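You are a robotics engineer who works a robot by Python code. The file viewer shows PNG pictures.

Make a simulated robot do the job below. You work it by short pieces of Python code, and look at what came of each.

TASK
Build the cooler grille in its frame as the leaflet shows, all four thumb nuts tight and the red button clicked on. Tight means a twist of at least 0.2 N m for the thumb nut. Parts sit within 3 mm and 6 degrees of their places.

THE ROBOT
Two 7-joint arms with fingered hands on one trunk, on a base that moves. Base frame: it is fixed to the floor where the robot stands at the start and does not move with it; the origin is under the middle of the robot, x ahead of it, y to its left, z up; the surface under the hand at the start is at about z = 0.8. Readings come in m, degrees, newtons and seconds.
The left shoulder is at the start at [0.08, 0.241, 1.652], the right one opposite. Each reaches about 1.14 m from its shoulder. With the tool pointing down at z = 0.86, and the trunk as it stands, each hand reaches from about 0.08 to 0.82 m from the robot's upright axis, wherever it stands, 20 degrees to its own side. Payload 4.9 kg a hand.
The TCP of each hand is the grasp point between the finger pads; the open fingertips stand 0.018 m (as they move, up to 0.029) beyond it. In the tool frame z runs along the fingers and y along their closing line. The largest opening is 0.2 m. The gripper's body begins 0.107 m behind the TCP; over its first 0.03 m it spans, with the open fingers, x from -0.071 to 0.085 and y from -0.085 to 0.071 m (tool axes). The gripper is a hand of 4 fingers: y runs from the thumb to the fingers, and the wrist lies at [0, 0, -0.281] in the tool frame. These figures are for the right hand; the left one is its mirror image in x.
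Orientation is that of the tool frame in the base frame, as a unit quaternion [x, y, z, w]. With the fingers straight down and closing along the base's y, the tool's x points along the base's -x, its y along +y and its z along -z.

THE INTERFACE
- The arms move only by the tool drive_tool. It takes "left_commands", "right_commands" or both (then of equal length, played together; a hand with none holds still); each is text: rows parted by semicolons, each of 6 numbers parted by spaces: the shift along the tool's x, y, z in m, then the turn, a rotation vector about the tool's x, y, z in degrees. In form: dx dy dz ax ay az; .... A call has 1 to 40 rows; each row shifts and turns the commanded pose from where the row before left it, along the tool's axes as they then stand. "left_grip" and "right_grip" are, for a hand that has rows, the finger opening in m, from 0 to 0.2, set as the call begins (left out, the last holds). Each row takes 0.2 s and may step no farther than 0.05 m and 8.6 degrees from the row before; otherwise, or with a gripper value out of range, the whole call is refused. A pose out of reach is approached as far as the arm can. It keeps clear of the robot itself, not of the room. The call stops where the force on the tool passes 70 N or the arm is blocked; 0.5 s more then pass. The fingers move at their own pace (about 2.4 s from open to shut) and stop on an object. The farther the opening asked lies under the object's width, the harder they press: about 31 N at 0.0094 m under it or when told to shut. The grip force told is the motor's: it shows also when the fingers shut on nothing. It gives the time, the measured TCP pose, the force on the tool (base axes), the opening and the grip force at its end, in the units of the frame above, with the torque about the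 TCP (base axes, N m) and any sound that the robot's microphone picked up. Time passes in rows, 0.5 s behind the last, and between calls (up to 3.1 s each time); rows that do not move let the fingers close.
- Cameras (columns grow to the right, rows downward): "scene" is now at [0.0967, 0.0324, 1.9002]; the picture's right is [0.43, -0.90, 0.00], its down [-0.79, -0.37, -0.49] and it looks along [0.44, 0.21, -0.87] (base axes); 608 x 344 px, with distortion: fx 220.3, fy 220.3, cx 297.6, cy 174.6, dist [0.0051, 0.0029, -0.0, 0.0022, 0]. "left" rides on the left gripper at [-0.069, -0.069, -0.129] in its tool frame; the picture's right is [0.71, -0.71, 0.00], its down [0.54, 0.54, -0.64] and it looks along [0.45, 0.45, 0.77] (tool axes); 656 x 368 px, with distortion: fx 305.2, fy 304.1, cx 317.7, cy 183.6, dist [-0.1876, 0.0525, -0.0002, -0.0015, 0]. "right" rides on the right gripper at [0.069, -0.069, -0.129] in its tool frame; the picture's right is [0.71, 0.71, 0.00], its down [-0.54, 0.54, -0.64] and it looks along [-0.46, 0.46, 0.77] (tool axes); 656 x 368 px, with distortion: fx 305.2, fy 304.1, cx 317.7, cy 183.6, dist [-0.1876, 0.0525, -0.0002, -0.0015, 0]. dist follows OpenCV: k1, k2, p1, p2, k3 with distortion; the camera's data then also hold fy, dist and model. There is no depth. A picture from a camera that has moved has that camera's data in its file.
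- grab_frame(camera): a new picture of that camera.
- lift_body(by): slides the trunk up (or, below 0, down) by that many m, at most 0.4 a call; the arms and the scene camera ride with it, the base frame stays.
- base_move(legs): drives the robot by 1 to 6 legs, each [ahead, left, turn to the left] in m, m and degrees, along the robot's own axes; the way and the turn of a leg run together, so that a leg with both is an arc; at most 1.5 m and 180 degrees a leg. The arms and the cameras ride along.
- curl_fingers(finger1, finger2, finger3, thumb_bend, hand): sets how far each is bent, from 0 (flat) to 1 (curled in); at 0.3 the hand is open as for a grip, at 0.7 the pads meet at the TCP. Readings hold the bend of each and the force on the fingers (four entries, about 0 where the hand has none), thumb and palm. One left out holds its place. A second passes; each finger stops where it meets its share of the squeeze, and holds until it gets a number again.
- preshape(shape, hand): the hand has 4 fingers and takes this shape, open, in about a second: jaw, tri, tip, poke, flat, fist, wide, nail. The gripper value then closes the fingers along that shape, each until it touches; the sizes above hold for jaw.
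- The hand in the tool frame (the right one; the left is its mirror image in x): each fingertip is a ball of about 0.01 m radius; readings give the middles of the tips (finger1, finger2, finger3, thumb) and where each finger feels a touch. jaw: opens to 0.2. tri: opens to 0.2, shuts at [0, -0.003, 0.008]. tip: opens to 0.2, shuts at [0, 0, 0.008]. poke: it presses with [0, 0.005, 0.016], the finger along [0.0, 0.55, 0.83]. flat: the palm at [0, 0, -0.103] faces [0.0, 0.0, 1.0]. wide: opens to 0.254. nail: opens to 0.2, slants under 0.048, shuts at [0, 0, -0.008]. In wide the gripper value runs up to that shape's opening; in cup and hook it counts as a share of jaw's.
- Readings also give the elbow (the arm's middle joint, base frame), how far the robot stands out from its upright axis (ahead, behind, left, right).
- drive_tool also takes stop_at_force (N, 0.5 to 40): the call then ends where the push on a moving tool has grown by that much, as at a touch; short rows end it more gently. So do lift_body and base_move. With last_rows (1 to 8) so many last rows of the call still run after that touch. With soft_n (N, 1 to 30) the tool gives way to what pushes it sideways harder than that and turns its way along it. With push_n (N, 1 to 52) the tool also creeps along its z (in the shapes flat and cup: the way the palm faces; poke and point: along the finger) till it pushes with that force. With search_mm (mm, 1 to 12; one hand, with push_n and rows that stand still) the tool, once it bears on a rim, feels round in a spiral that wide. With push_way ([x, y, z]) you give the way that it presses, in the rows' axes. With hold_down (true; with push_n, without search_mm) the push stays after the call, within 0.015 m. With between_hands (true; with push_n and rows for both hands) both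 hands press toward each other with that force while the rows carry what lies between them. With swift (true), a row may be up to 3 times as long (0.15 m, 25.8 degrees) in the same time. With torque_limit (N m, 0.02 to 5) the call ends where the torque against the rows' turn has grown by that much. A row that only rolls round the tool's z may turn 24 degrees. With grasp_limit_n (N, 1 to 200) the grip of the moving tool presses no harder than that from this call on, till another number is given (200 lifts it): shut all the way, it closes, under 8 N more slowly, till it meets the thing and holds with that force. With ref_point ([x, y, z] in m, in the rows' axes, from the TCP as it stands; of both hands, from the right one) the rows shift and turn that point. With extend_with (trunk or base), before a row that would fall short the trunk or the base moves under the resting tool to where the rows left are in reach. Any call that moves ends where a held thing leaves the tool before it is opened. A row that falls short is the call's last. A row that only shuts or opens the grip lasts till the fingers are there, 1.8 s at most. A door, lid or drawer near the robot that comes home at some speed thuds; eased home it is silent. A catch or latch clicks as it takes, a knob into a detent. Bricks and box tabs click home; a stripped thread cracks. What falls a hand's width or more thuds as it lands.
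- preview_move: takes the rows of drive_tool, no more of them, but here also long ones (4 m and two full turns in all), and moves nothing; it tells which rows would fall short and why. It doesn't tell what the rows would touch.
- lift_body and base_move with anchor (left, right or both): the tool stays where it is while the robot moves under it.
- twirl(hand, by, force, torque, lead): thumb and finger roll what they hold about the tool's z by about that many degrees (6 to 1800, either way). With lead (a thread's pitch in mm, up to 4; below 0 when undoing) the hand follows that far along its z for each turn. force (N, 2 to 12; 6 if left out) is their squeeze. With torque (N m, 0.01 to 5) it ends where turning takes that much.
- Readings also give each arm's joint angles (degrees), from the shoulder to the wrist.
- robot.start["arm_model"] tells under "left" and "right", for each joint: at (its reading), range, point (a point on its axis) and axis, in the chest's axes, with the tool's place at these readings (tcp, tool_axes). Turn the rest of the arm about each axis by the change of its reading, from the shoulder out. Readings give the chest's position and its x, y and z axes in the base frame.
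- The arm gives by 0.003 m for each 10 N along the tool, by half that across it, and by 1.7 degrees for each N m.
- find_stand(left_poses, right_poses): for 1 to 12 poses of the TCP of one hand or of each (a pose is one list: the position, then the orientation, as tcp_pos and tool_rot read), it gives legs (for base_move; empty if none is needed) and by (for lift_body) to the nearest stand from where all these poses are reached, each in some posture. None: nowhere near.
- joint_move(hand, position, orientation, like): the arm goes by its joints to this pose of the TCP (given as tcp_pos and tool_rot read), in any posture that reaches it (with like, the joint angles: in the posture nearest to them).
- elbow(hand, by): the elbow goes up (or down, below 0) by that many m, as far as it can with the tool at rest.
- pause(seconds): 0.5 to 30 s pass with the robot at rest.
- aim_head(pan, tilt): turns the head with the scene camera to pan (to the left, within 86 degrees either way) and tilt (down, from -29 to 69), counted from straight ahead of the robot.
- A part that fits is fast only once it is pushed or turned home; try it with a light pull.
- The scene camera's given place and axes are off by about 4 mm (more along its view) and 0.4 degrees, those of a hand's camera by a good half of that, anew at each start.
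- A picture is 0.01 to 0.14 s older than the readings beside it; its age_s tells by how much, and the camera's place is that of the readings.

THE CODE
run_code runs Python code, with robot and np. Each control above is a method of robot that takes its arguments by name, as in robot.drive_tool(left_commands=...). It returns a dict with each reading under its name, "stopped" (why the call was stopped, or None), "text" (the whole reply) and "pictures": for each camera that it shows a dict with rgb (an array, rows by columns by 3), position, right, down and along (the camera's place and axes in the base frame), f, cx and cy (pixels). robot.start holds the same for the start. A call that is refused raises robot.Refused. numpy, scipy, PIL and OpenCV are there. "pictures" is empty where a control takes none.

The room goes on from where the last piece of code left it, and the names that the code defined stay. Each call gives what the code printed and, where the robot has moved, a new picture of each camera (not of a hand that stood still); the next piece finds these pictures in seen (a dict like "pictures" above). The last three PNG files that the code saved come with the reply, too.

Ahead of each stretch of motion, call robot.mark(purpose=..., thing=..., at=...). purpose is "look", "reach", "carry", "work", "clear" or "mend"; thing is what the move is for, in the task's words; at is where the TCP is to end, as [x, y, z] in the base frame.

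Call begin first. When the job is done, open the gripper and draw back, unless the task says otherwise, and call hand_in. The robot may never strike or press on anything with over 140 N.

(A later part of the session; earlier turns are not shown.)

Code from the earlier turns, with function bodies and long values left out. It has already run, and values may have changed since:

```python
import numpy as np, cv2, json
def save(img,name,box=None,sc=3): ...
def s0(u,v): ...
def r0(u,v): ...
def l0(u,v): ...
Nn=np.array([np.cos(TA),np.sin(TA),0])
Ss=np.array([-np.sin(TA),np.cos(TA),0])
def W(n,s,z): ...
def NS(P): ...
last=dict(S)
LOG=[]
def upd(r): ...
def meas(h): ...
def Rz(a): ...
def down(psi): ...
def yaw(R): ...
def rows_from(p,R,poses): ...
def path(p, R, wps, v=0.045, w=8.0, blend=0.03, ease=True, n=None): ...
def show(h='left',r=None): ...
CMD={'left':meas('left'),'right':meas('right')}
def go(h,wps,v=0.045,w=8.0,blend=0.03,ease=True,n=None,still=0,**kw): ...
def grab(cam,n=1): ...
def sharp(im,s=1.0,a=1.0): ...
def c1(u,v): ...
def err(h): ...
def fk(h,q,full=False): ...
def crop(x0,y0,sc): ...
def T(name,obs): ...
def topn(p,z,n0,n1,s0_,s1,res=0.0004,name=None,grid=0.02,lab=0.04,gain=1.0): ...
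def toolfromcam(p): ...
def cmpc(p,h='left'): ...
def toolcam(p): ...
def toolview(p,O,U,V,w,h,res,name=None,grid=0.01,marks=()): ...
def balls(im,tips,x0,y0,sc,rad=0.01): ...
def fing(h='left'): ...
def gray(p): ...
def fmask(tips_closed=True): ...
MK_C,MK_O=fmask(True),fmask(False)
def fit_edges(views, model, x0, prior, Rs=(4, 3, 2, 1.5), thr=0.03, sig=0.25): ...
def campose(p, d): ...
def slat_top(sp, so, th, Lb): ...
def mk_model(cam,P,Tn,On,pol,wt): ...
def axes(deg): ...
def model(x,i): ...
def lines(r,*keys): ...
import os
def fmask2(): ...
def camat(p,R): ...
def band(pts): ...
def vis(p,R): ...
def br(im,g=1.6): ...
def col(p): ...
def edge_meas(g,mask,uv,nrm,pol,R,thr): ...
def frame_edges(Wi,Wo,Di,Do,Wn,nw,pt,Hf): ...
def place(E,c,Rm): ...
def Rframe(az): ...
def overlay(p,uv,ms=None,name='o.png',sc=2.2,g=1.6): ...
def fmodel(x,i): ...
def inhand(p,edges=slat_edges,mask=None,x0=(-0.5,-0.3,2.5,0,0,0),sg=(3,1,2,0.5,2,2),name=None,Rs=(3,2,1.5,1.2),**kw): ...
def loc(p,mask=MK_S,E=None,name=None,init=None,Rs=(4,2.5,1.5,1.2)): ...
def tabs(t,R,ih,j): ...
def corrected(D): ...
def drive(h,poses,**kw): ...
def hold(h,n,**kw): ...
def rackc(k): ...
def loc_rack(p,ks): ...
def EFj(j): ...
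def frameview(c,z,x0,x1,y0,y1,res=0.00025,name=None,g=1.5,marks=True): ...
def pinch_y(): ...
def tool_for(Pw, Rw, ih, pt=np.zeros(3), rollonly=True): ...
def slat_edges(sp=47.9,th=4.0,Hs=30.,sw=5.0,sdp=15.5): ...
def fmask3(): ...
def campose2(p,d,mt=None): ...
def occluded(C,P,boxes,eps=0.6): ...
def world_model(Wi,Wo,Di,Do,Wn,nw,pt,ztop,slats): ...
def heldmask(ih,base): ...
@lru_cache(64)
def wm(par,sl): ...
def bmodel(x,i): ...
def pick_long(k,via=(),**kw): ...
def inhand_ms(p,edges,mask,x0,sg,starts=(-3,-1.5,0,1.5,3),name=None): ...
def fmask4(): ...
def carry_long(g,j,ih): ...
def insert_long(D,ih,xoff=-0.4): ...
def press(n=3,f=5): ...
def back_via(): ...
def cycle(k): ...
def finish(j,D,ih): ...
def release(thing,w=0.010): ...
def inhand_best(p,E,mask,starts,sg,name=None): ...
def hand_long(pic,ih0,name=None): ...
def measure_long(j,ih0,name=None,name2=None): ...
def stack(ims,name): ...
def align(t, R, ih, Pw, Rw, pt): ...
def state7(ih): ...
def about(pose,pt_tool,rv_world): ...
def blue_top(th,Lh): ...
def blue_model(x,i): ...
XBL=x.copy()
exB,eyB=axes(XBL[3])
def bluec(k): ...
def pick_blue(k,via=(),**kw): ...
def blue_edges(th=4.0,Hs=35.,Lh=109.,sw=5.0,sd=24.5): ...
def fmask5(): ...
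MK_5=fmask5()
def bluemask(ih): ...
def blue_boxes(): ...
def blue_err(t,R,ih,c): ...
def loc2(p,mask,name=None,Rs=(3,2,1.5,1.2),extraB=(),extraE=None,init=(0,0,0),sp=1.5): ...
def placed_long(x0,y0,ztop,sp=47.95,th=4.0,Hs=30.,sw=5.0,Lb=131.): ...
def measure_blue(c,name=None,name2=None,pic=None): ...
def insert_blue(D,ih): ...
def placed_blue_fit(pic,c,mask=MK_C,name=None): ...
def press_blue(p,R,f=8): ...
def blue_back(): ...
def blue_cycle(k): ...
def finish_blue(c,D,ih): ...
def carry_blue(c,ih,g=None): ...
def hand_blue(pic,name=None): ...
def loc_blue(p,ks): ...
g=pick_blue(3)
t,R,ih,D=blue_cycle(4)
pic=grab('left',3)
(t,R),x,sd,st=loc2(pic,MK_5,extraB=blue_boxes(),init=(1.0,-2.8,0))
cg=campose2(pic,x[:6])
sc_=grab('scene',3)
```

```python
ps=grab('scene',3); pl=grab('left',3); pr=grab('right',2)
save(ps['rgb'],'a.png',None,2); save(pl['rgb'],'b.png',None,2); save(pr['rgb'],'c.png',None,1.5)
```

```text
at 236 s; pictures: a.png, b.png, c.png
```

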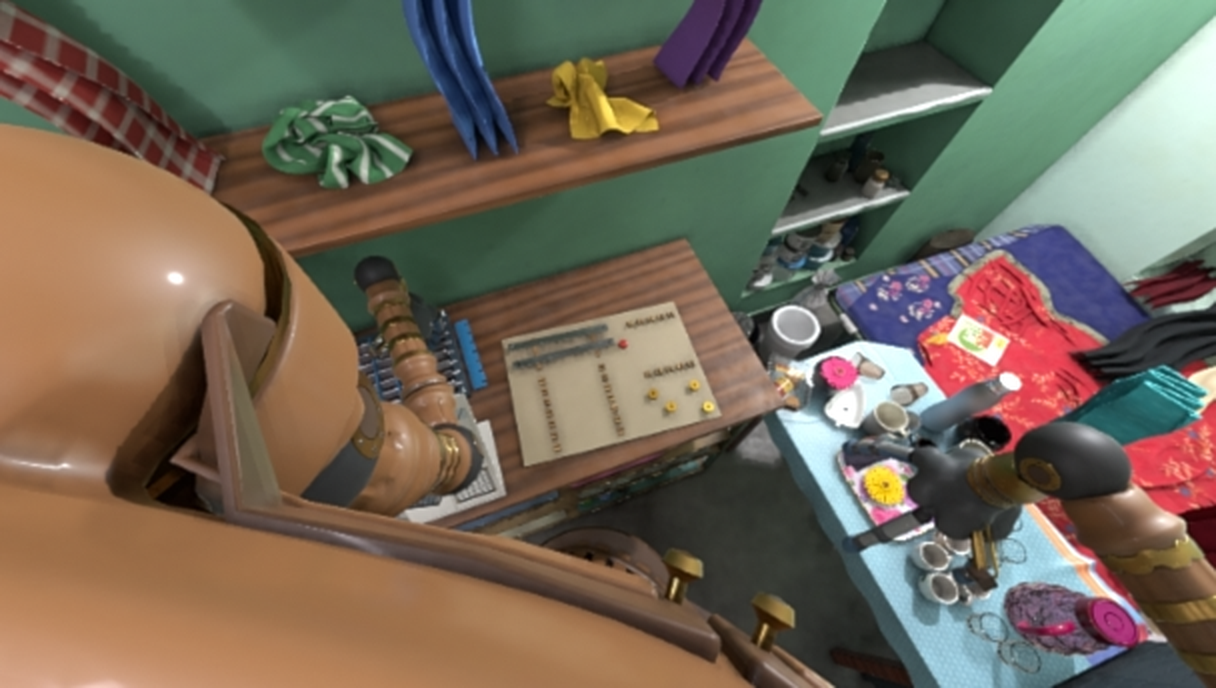

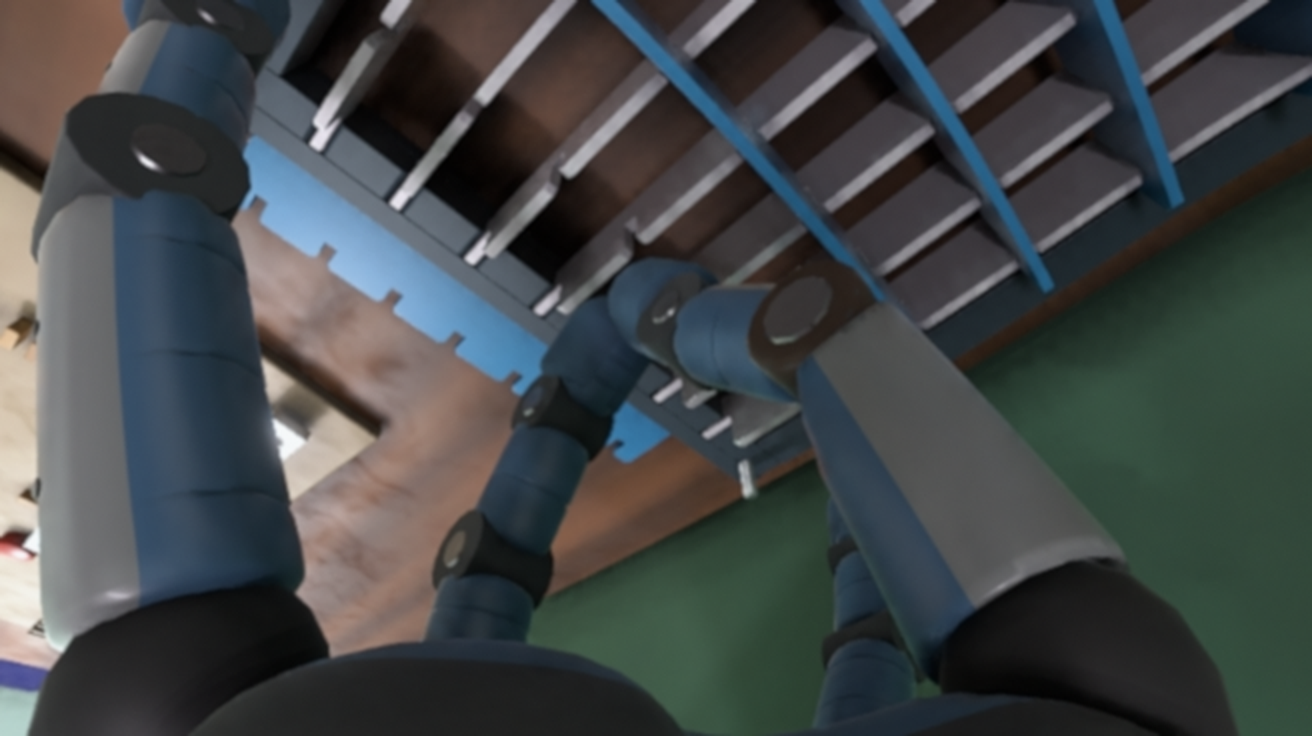

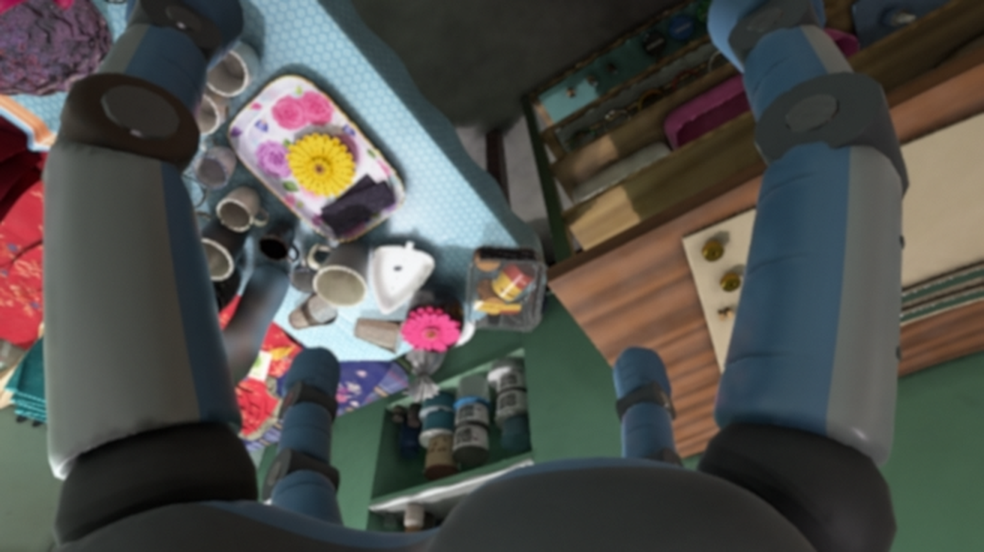

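```python
show(); fing(); show('right'); fing('right')
print([ (k,v) for k,v in last.items() if 'left' not in k and 'right' not in k and k!='text'])
im=topn(pl,0.804,0.78,1.08,0.34,0.60,0.0003,'a.png',gain=1.1)
im=topn(ps,0.804,0.48,1.12,-0.2,0.62,0.0008,'b.png',grid=0.04)
for L in LOG[-60:]:
    if 'left_fingertips' in L: print(L['time_s'],L['left_width'],L['left_grip_force'],L['left_fingertips'])
```

```text
s': [[0.0033, 0.002, -1.0], [0.2568, -0.9665, -0.0011], [0.2804, 0.0756, -0.9569], [0.4691, -0.8805, 0.0679], [0.7945, 0.4543, 0.403], [0.4963, -0.8681, 0.0002], [0.0055, 0.0029, -1.0]], 'slides': [False, False, False, False, False, False, False], 'tcp': [0.5801, 0.0029, -0.5685], 'tool_axes': [[-1.0, -0.0001, -0.0055], [-0.0001, 1.0, 0.0029], [0.0055, 0.0029, -1.0]]}}), ('heard', 'thud')]
107.3 0.0018 30.9 [[-0.1351, -0.0005, -0.0053], [-0.0003, 0.0088, 0.0066], [0.1344, -0.0004, -0.0052], [-0.0005, -0.0071, 0.0069]]
108.2 0.1247 26.7 [[-0.1393, 0.0004, -0.0079], [-0.0003, 0.0088, 0.0066], [0.1389, -0.0005, -0.0085], [-0.0005, -0.0071, 0.0069]]
112.3 0.1246 29.2 [[-0.1393, 0.0004, -0.0079], [0.0007, 0.0074, 0.0056], [0.1389, -0.0005, -0.0085], [-0.0005, -0.0071, 0.0069]]
114.1 0.1246 29.6 [[-0.1393, 0.0004, -0.0079], [0.0007, 0.0075, 0.0062], [0.1389, -0.0005, -0.0085], [-0.0005, -0.0071, 0.0069]]
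115.3 0.1246 31.0 [[-0.1393, 0.0004, -0.0079], [0.0007, 0.0075, 0.0062], [0.1389, -0.0005, -0.0085], [-0.0005, -0.0071, 0.0069]]
117.1 0.0102 0.1 [[-0.1454, -0.0007, -0.0136], [-0.0001, 0.0143, 0.0084], [0.1453, -0.0002, -0.0127], [0.0005, -0.015, 0.0085]]
122.7 0.0102 0.0 [[-0.146, -0.0004, -0.0132], [-0.0001, 0.0143, 0.0084], [0.1456, -0.0005, -0.013], [0.0005, -0.015, 0.0085]]
124.3 0.0102 0.0 [[-0.146, -0.0004, -0.0132], [-0.0001, 0.0143, 0.0084], [0.1456, -0.0005, -0.013], [0.0005, -0.015, 0.0085]]
125.6 0.0009 29.8 [[-0.1359, 0.0004, -0.0055], [0.0004, 0.006, 0.0062], [0.1357, -0.0006, -0.0057], [0.0009, -0.0061, 0.0062]]
126.9 0.1273 42.4 [[-0.1409, 0.0004, -0.009], [-0.0004, 0.0055, 0.0049], [0.1402, -0.0001, -0.0092], [0.0004, -0.0054, 0.0052]]
131.2 0.1255 45.6 [[-0.1402, 0.0004, -0.0079], [0.0005, 0.0049, 0.0054], [0.1402, -0.0001, -0.0092], [0.0004, -0.0054, 0.0052]]
132.0 0.1255 45.6 [[-0.1402, 0.0004, -0.0079], [0.0005, 0.0049, 0.0054], [0.1402, -0.0001, -0.0092], [0.0004, -0.0054, 0.0052]]
133.7 0.1255 47.1 [[-0.1402, 0.0004, -0.0079], [0.0005, 0.0049, 0.0054], [0.1402, -0.0001, -0.0092], [0.0004, -0.0054, 0.0052]]
135.0 0.1255 50.8 [[-0.1402, 0.0004, -0.0079], [-0.0003, 0.0102, 0.0077], [0.1402, -0.0001, -0.0092], [-0.0002, -0.0077, 0.0058]]
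136.3 0.1254 48.0 [[-0.1402, 0.0004, -0.0079], [0.0, 0.0069, 0.005], [0.1402, -0.0001, -0.0092], [-0.0002, -0.0075, 0.0041]]
137.7 0.1255 50.8 [[-0.1402, 0.0004, -0.0079], [0.0009, 0.008, 0.0062], [0.1402, -0.0001, -0.0092], [0.0001, -0.0068, 0.0062]]
139.4 0.1255 47.8 [[-0.1402, 0.0004, -0.0079], [-0.0001, 0.0093, 0.0069], [0.1402, -0.0001, -0.0092], [-0.0002, -0.0079, 0.0045]]
140.1 0.1255 50.1 [[-0.1402, 0.0004, -0.0079], [0.0005, 0.0102, 0.0083], [0.1402, -0.0001, -0.0092], [0.0004, -0.0044, 0.0053]]
141.5 0.1256 48.6 [[-0.1402, 0.0004, -0.0079], [0.0007, 0.0092, 0.0069], [0.1402, -0.0001, -0.0092], [0.0004, -0.005, 0.0057]]
142.8 0.1272 8.5 [[-0.1402, 0.0004, -0.0079], [-0.0006, 0.0082, 0.0066], [0.1402, -0.0001, -0.0092], [0.0001, -0.0248, 0.0032]]
144.7 0.1443 0.1 [[-0.1531, 0.0001, -0.0199], [-0.0005, 0.0048, 0.0049], [0.1395, 0.0004, -0.0097], [0.0001, -0.0332, 0.0078]]
148.4 0.0094 0.1 [[-0.1466, 0.0002, -0.0141], [0.0001, 0.0145, 0.0078], [0.1456, -0.0006, -0.0128], [0.0, -0.0143, 0.0079]]
149.6 0.0094 0.1 [[-0.1466, 0.0002, -0.0141], [0.0001, 0.0145, 0.0078], [0.1456, -0.0006, -0.0128], [0.0, -0.0143, 0.0079]]
151.8 0.0095 0.0 [[-0.1466, 0.0002, -0.0141], [0.0001, 0.0145, 0.0078], [0.1456, -0.0006, -0.0128], [0.0, -0.0143, 0.0079]]
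153.1 0.0007 31.0 [[-0.1308, 0.0, -0.0023], [0.0006, 0.0076, 0.007], [0.1315, 0.0001, -0.0021], [-0.0003, -0.0081, 0.007]]
154.6 0.0007 30.4 [[-0.1192, -0.0001, 0.0047], [0.0006, 0.0076, 0.007], [0.1182, -0.0004, 0.0052], [-0.0003, -0.0081, 0.007]]
159.4 0.0007 31.0 [[-0.1192, -0.0001, 0.0047], [0.0006, 0.0076, 0.007], [0.1182, -0.0004, 0.0052], [-0.0003, -0.0081, 0.007]]
161.5 0.0 31.6 [[-0.1192, -0.0001, 0.0047], [0.0006, 0.0076, 0.007], [0.1182, -0.0004, 0.0052], [-0.0003, -0.0081, 0.007]]
163.1 0.0096 0.0 [[-0.1446, 0.0002, -0.0121], [-0.0006, 0.0134, 0.0081], [0.1432, 0.0001, -0.0108], [-0.0005, -0.0155, 0.0083]]
164.0 0.0101 0.0 [[-0.1434, 0.0003, -0.0095], [0.0004, 0.0149, 0.0082], [0.146, -0.0004, -0.013], [-0.0005, -0.0155, 0.0083]]
164.7 0.0106 0.1 [[-0.1436, 0.0008, -0.0106], [0.0004, 0.0149, 0.0082], [0.146, -0.0004, -0.013], [-0.0005, -0.0155, 0.0083]]
166.6 0.0102 0.0 [[-0.1436, 0.0008, -0.0106], [0.0004, 0.0149, 0.0082], [0.146, -0.0004, -0.013], [0.0006, -0.0137, 0.0074]]
171.7 0.0112 0.0 [[-0.1436, 0.0008, -0.0106], [0.0004, 0.0149, 0.0082], [0.146, -0.0004, -0.013], [0.0001, -0.0152, 0.0076]]
173.3 0.0112 0.1 [[-0.1436, 0.0008, -0.0106], [0.0004, 0.0149, 0.0082], [0.146, -0.0004, -0.013], [0.0001, -0.0152, 0.0076]]
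174.6 0.0026 31.0 [[-0.134, -0.0003, -0.0032], [-0.0001, 0.0076, 0.0075], [0.1351, -0.0001, -0.0052], [-0.0002, -0.0081, 0.0076]]
179.4 0.0026 30.9 [[-0.1189, 0.0007, 0.0044], [-0.0001, 0.0076, 0.0075], [0.1182, 0.0004, 0.0051], [0.0001, -0.0081, 0.0064]]
181.7 0.0028 30.9 [[-0.1189, 0.0007, 0.0044], [-0.0001, 0.0076, 0.0075], [0.1182, 0.0004, 0.0051], [0.0001, -0.0081, 0.0064]]
182.5 0.0086 0.1 [[-0.1189, 0.0007, 0.0044], [-0.0001, 0.011, 0.0076], [0.1189, 0.0, 0.0065], [0.0001, -0.0118, 0.0076]]
183.6 0.0099 0.0 [[-0.1465, -0.0004, -0.0132], [-0.0002, 0.0147, 0.0084], [0.1457, 0.0001, -0.0116], [-0.0004, -0.0139, 0.0079]]
185.3 0.009 0.1 [[-0.1465, -0.0004, -0.0132], [-0.0002, 0.0147, 0.0084], [0.1461, 0.0006, -0.0133], [-0.0004, -0.0139, 0.0079]]
190.1 0.0093 0.0 [[-0.1465, -0.0004, -0.0132], [-0.0002, 0.0147, 0.0084], [0.1461, 0.0006, -0.0133], [0.0003, -0.0151, 0.0082]]
191.8 0.0092 0.1 [[-0.1465, -0.0004, -0.0132], [0.0003, 0.0139, 0.0086], [0.1461, 0.0006, -0.0133], [0.0003, -0.0151, 0.0082]]
193.2 0.0006 30.5 [[-0.1321, -0.0006, -0.002], [-0.0006, 0.0085, 0.0063], [0.1321, 0.0003, -0.0023], [0.0003, -0.0063, 0.0071]]
198.0 0.0005 31.1 [[-0.119, -0.0002, 0.005], [-0.0006, 0.0085, 0.0063], [0.119, 0.0002, 0.0051], [0.0003, -0.0063, 0.0071]]
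200.1 0.0007 30.8 [[-0.1201, 0.0, 0.0059], [-0.0006, 0.0085, 0.0063], [0.119, 0.0002, 0.0051], [0.0003, -0.0063, 0.0071]]
201.6 0.0098 0.0 [[-0.1373, -0.0003, -0.0057], [-0.0001, 0.0134, 0.0081], [0.1432, -0.0001, -0.0097], [-0.0004, -0.014, 0.0075]]
202.7 0.0108 0.0 [[-0.146, -0.0002, -0.0133], [-0.0001, 0.0134, 0.0081], [0.1463, -0.0003, -0.0129], [0.0, -0.0153, 0.0076]]
204.4 0.0097 0.1 [[-0.146, -0.0002, -0.0133], [-0.0001, 0.0134, 0.0081], [0.1463, -0.0003, -0.0129], [0.0003, -0.0134, 0.0077]]
209.3 0.0101 0.0 [[-0.146, -0.0002, -0.0133], [-0.0001, 0.0134, 0.0081], [0.1463, -0.0003, -0.0129], [0.0002, -0.0154, 0.008]]
211.1 0.0101 0.1 [[-0.146, -0.0002, -0.0133], [-0.0001, 0.0134, 0.0081], [0.1463, -0.0003, -0.0129], [0.0002, -0.0154, 0.008]]
212.6 0.0012 30.6 [[-0.1265, -0.0004, 0.0017], [0.0002, 0.0086, 0.0064], [0.1266, -0.0003, 0.0007], [-0.0001, -0.0082, 0.0068]]
217.5 0.0012 30.3 [[-0.1231, 0.0003, 0.0045], [0.0002, 0.0086, 0.0064], [0.1182, -0.0007, 0.005], [-0.0001, -0.0082, 0.0068]]
219.6 0.0013 30.8 [[-0.1231, 0.0003, 0.0045], [0.0002, 0.0075, 0.007], [0.1182, -0.0007, 0.005], [-0.0001, -0.0082, 0.0068]]
220.4 0.008 0.1 [[-0.1231, 0.0003, 0.0045], [0.0004, 0.0119, 0.0071], [0.1182, -0.0007, 0.005], [0.0002, -0.0122, 0.0066]]
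221.5 0.0098 0.0 [[-0.1432, 0.0006, -0.0098], [-0.0001, 0.0138, 0.0078], [0.1452, -0.0003, -0.0128], [-0.0007, -0.015, 0.0084]]
223.2 0.0094 0.1 [[-0.1416, 0.0001, -0.0103], [-0.0001, 0.0138, 0.0078], [0.1452, -0.0003, -0.0128], [0.0005, -0.0141, 0.009]]
227.4 0.0082 0.0 [[-0.1416, 0.0001, -0.0103], [-0.0001, 0.0138, 0.0078], [0.1452, -0.0003, -0.0128], [-0.0004, -0.0148, 0.0091]]
229.9 0.0082 0.0 [[-0.1416, 0.0001, -0.0103], [-0.0001, 0.0138, 0.0078], [0.1452, -0.0003, -0.0128], [-0.0004, -0.0148, 0.0091]]
231.2 0.0001 31.1 [[-0.1333, -0.0007, -0.0043], [-0.0002, 0.0091, 0.0065], [0.1324, -0.0005, -0.0025], [0.0, -0.0063, 0.007]]
235.9 0.0001 30.9 [[-0.1162, 0.0009, 0.0072], [-0.0006, 0.0062, 0.0048], [0.1151, -0.0002, 0.007], [-0.0001, -0.0049, 0.0054]]
at 236 s; pictures: a.png, b.png
```

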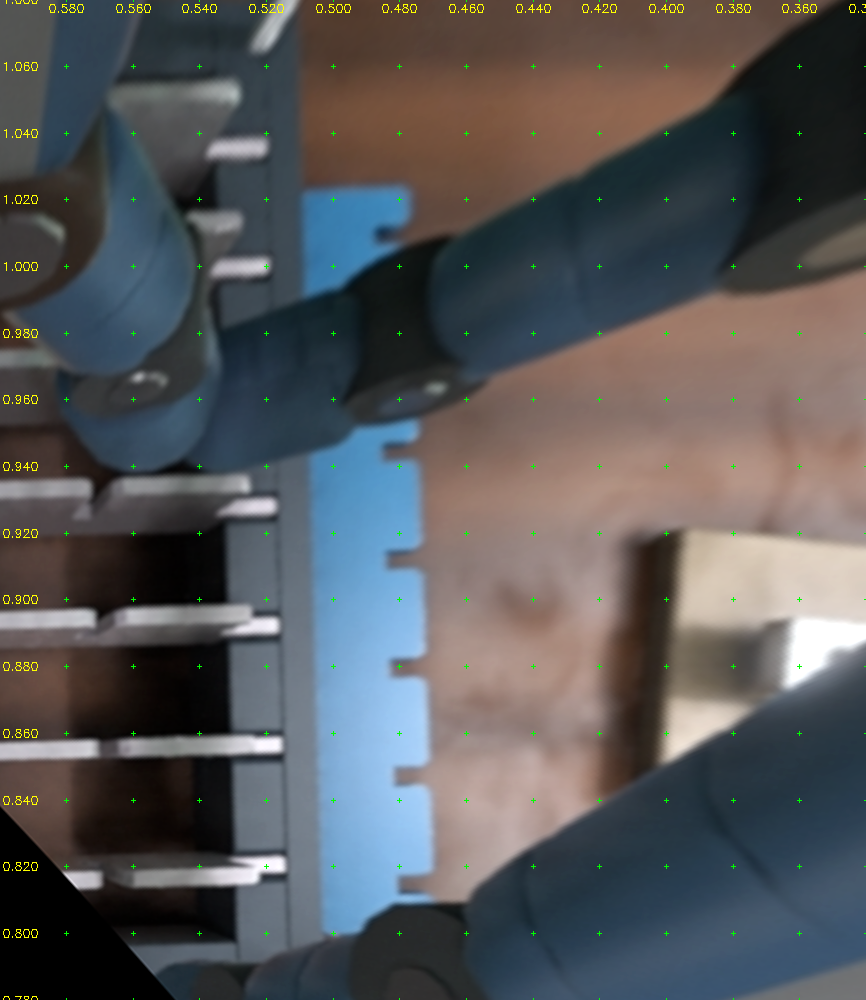

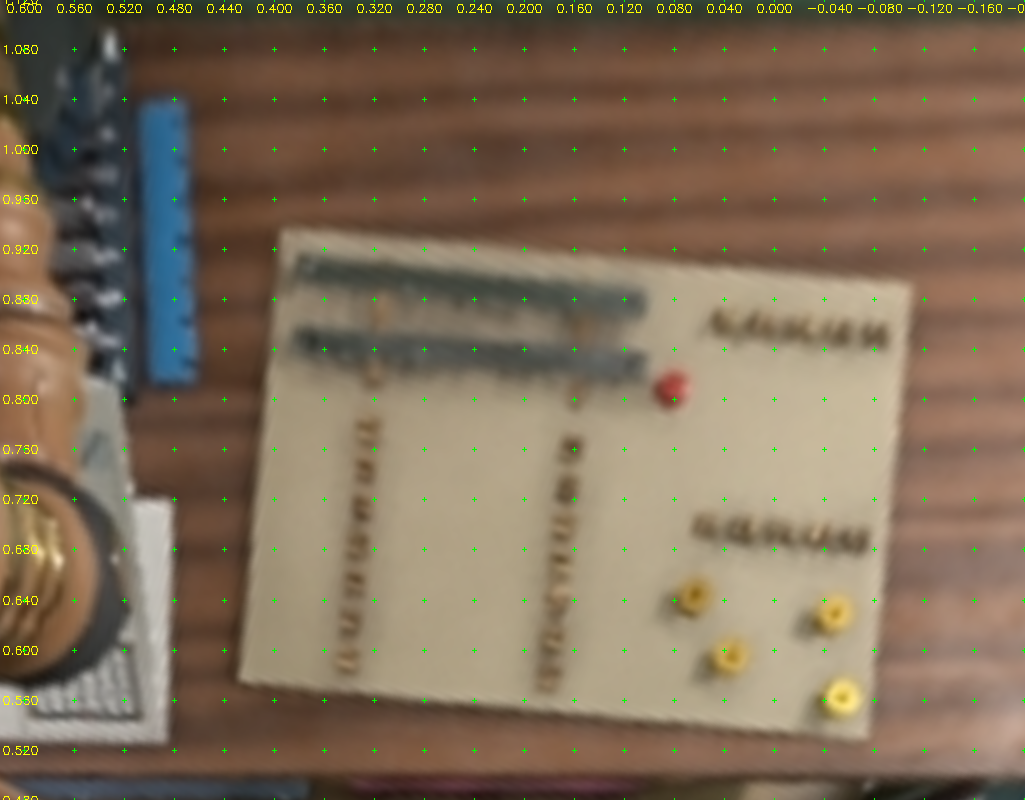

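```python
Rl=down(-165.6)
robot.mark(purpose='mend',thing='blue cross slat 5 (fallen on the table)',at=list(W(0.930,0.452,0.822)))
r=go('left',[(W(0.924,0.55,0.90),Rl),(W(0.930,0.452,0.90),Rl)],left_grip=0.06,blend=0.02)
show(); 
r=upd(robot.preshape(shape='nail',hand='left')); fing()
r=go('left',[(W(0.930,0.452,0.888),Rl)],n=6,left_grip=0.045); fing()
r=go('left',[(W(0.930,0.452,0.85),Rl)],v=0.015); show(); fing()
pl=grab('left',3); save(br(pl['rgb'],1.2),'a.png',None,2)
im=topn(pl,0.804,0.80,1.06,0.36,0.56,0.0003,'b.png',gain=1.1)
```

```text
left t 237.5 stop None p [0.8115 0.6391 0.8977] ns [0.9306 0.4483 0.8977] yaw -166.0 z [-0.002  0.002 -1.   ] F [0.0, 0.5, -0.5] T [-0.02, 0.04, 0.0] w 0.0599 g 0.1 j [30.7, 10.5, 8.5, 85.9, -1.6, -96.3, -82.4] elb [0.515 0.497 1.175]
w 0.1903 g 0.1 bend [0.0, 0.3, 0.0, 0.32] ff [0.0, 0.1, 0.0, 0.1, 0.1, 0.1] tips [[-0.1456, -0.0001, -0.0131], [-0.0002, 0.1082, 0.0088], [0.1451, -0.0004, -0.0136], [0.0, -0.1087, 0.0089]] {}
w 0.1112 g 0.1 bend [0.0, 0.5, 0.0, 0.45] ff [0.0, 0.1, 0.0, 0.0, 0.1, 0.0] tips [[-0.1456, -0.0001, -0.0131], [0.0007, 0.0602, 0.0083], [0.1451, -0.0004, -0.0136], [0.0001, -0.0702, 0.0085]] {}
left t 241.6 stop None p [0.8109 0.6395 0.8488] ns [0.9301 0.4488 0.8488] yaw -166.0 z [-0.002  0.002 -1.   ] F [0.1, 0.9, -0.4] T [0.02, 0.0, 0.0] w 0.0402 g 0.0 j [30.9, 10.8, 8.6, 78.7, -1.6, -89.4, -82.4] elb [0.522 0.497 1.177]
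w 0.0402 g 0.0 bend [0.0, 0.71, 0.0, 0.57] ff [0.0, 0.0, 0.1, 0.0, 0.0, 0.0] tips [[-0.1431, 0.0006, -0.0116], [0.0005, 0.0256, -0.0127], [0.1433, 0.0002, -0.0106], [0.0003, -0.0285, -0.0085]] {}
at 242 s; pictures: scene, left, a.png, b.png
```

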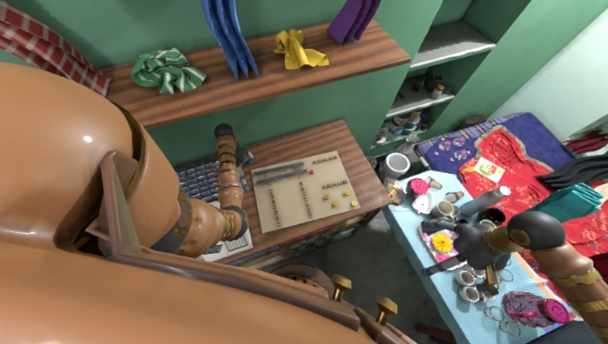

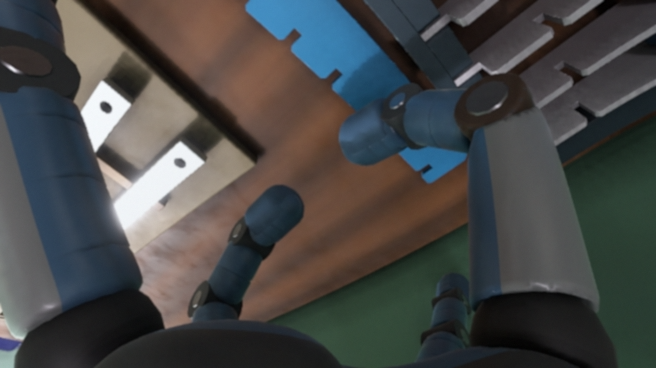

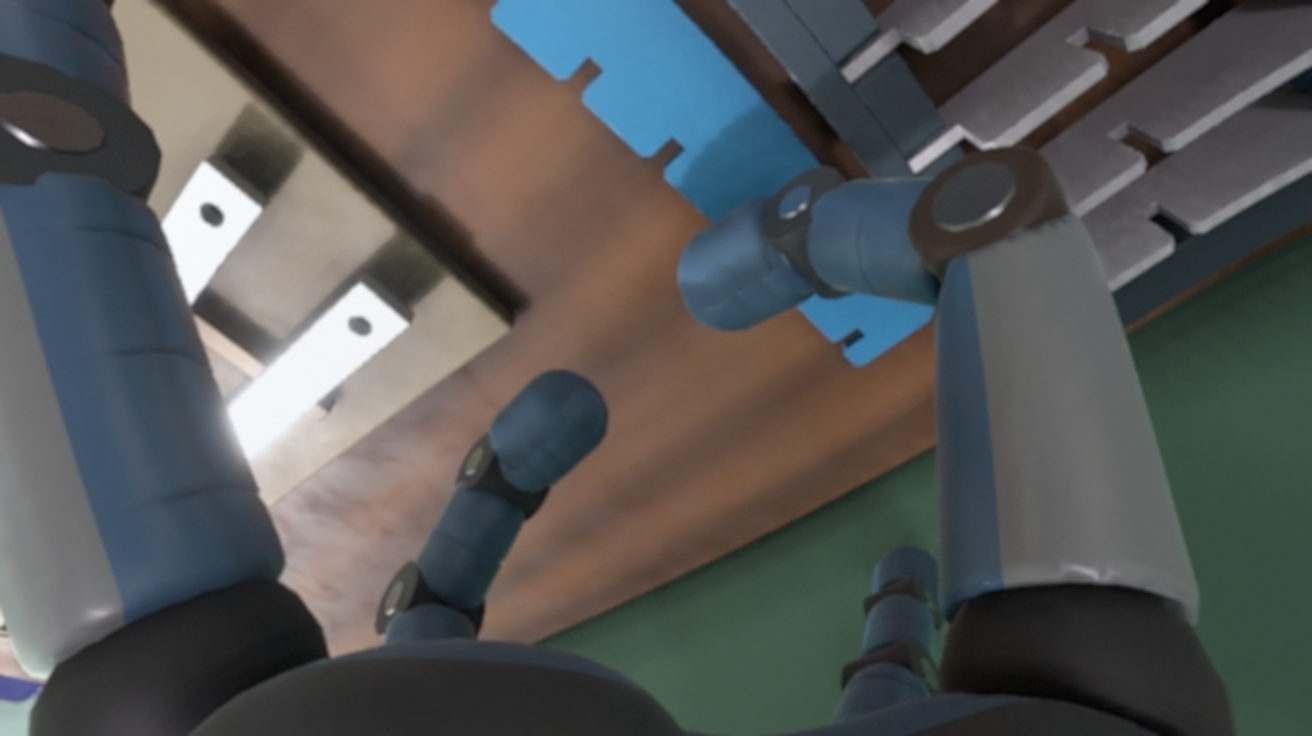

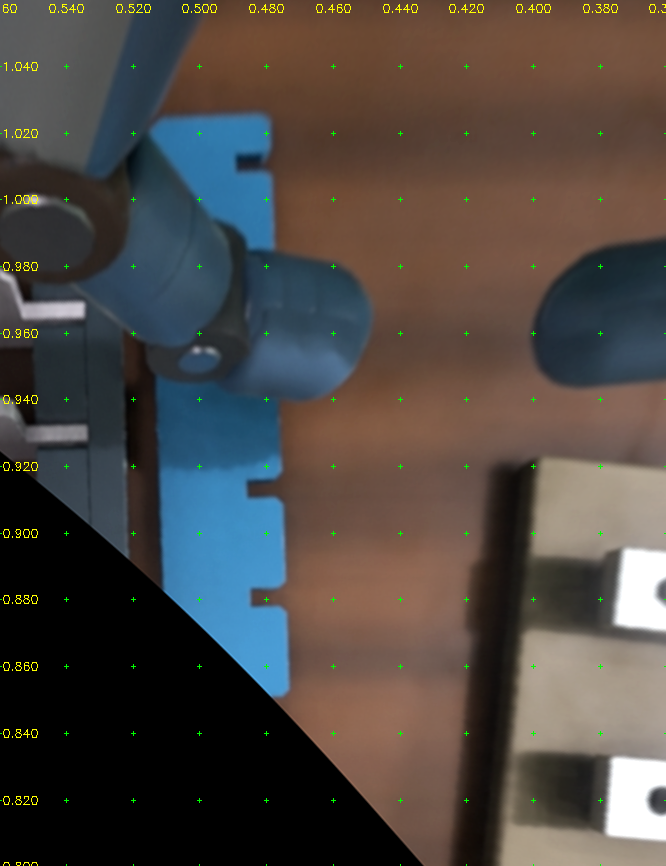

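```python
robot.mark(purpose='mend',thing='blue cross slat 5 (slide it clear of the frame)',at=list(W(0.935,0.405,0.822)))
r=go('left',[(W(0.936,0.452,0.842),Rl)],n=5,left_grip=0.054); fing()
r=go('left',[(W(0.936,0.452,0.815),Rl)],v=0.005,ease=False,stop_at_force=2.5); show(); fing(); lines(r)
pl=grab('left',2); save(br(pl['rgb'],1.2),'a.png',None,2)
```

```text
w 0.0526 g 0.0 bend [0.0, 0.62, 0.0, 0.54] ff [0.1, 0.1, 0.0, 0.0, 0.0, 0.0] tips [[-0.1453, 0.0003, -0.0135], [-0.0006, 0.037, -0.0039], [0.1459, 0.0001, -0.0126], [-0.0003, -0.0367, -0.004]] {}
left t 244.5 stop None p [0.8173 0.6412 0.8135] ns [0.9367 0.4491 0.8135] yaw -166.0 z [-0.002  0.002 -1.   ] F [-0.1, -0.5, 0.2] T [0.01, 0.0, -0.01] w 0.0526 g 0.0 j [31.2, 12.5, 8.7, 71.6, -1.9, -84.0, -82.7] elb [0.532 0.494 1.183]
w 0.0526 g 0.0 bend [0.0, 0.62, 0.0, 0.54] ff [0.0, 0.0, 0.0, 0.1, 0.1, 0.0] tips [[-0.1453, 0.0003, -0.0135], [-0.0006, 0.037, -0.0039], [0.1459, 0.0001, -0.0126], [-0.0003, -0.0367, -0.004]] {}
[]
at 245 s; pictures: scene, left, a.png
```

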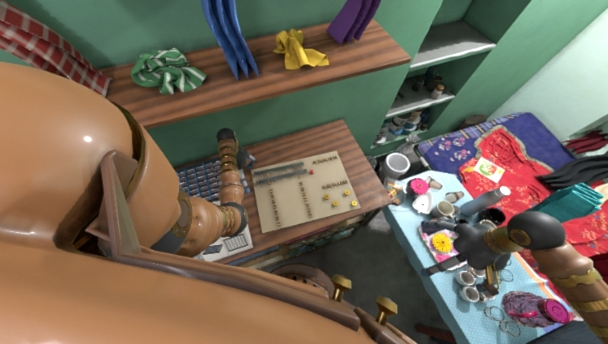

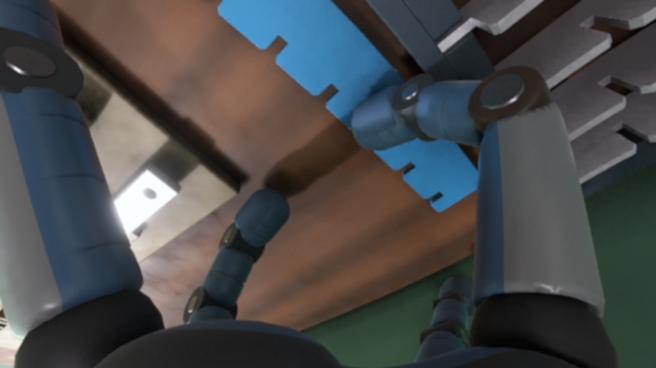

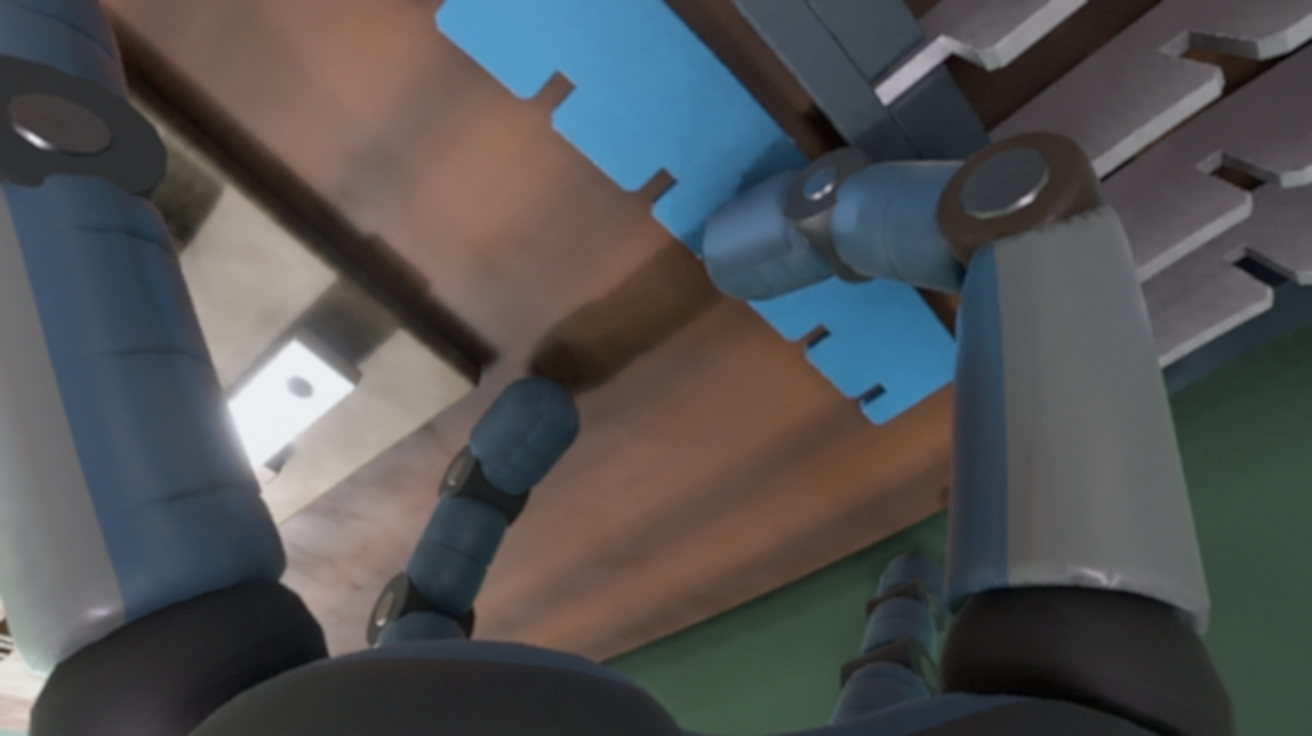

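```python
r=go('left',[(W(0.936,0.452,0.808),Rl)],v=0.002,ease=False,stop_at_force=2.5); show(); fing(); print(r['text'][-900:])
```

```text
left t 245.8 stop stopped in row 4 (left hand): the force on the tool changed by as much as was asked; the commanded pose now lies on the row's line, as far along as the tool got p [0.8168 0.6429 0.8109] ns [0.9366 0.4509 0.8109] yaw -166.0 z [-0.002  0.002 -1.   ] F [-0.4, 0.1, 1.1] T [0.02, 0.0, -0.03] w 0.0537 g 0.0 j [31.2, 12.5, 8.7, 71.2, -1.9, -83.5, -82.6] elb [0.532 0.496 1.181]
w 0.0537 g 0.0 bend [0.0, 0.62, 0.0, 0.53] ff [0.1, 0.1, 0.1, 0.1, 0.9, 0.1] tips [[-0.1453, 0.0003, -0.0135], [-0.0006, 0.037, -0.0039], [0.1459, 0.0001, -0.0126], [-0.0002, -0.0359, -0.0034]] {'left_touch': [None, None, None, [0.0017, -0.034, 0.0073]]}
.01, 0.01]
right_width: 0.1999
right_grip_force: 0.0
right_shape: jaw
right_bend: [0.3, 0.3, 0.3, 0.3]
right_finger forces: [0.0, 0.1, 0.0, 0.1, 0.0, 0.0]
right_fingertips: [[0.1093, 0.0005, 0.0077], [-0.0001, 0.109, 0.0081], [-0.1091, -0.0005, 0.0083], [-0.0001, -0.1097, 0.0087]]
right_joint angles: [92.7, 62.2, -113.5, 133.4, 54.1, -93.6, -9.8]
right_elbow: [-0.1817, -0.1451, 1.3825]
left joints allow a turn about the tool's z of: [90.0, -260.0]
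trunk travel left (down, up): [-0.626, 0.214]
robot x, y, heading: [0.0776, 0.4385, -32.9]
stands out: [0.626, 0.3, 0.697, 0.723]
chest position: [0.08, 0.4324, 1.6084]
chest axes: [[0.8397, -0.5431, -0.0026], [0.5431, 0.8397, 0.0003], [0.002, -0.0017, 1.0]]
head pan, tilt: [25.3, 60.4]
stopped in row 4 (left hand): the force on the tool changed by as much as was asked; the commanded pose now lies on the row's line, as far along as the tool got
at 246 s; pictures: scene, left
```

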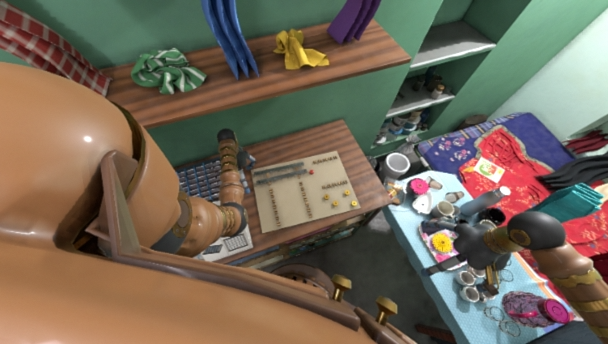

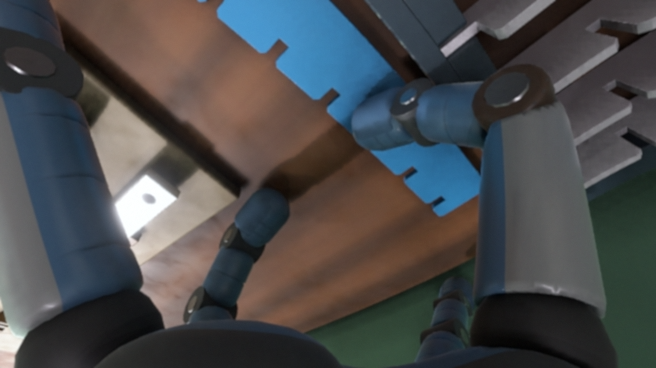

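```python
p,R=CMD['left']
r=go('left',[(p-Ss*0.048+Nn*0.001,R)],v=0.008,push_n=2.5); show(); fing(); print(last['left_touch'])
pl=grab('left',3); save(br(pl['rgb'],1.2),'a.png',None,2)
im=topn(pl,0.804,0.80,1.06,0.36,0.56,0.0003,'b.png',gain=1.1)
```

```text
left t 247.9 stop None p [0.8275 0.595  0.8065] ns [0.9367 0.4018 0.8065] yaw -166.0 z [-0.     0.004 -1.   ] F [-0.5, 0.7, 4.0] T [0.15, 0.01, 0.0] w 0.054 g 0.0 j [27.8, 13.9, 7.0, 68.6, -1.9, -82.4, -77.4] elb [0.541 0.481 1.185]
w 0.054 g 0.0 bend [0.0, 0.63, 0.0, 0.53] ff [0.1, 0.0, 0.0, 0.0, 3.7, 0.0] tips [[-0.1453, 0.0003, -0.0135], [0.0004, 0.0367, -0.0041], [0.1459, 0.0001, -0.0126], [-0.0002, -0.0359, -0.0034]] {'left_touch': [None, None, None, [0.0001, -0.0318, 0.0072]]}
[None, None, None, [0.0001, -0.0318, 0.0072]]
at 248 s; pictures: scene, left, a.png, b.png
```

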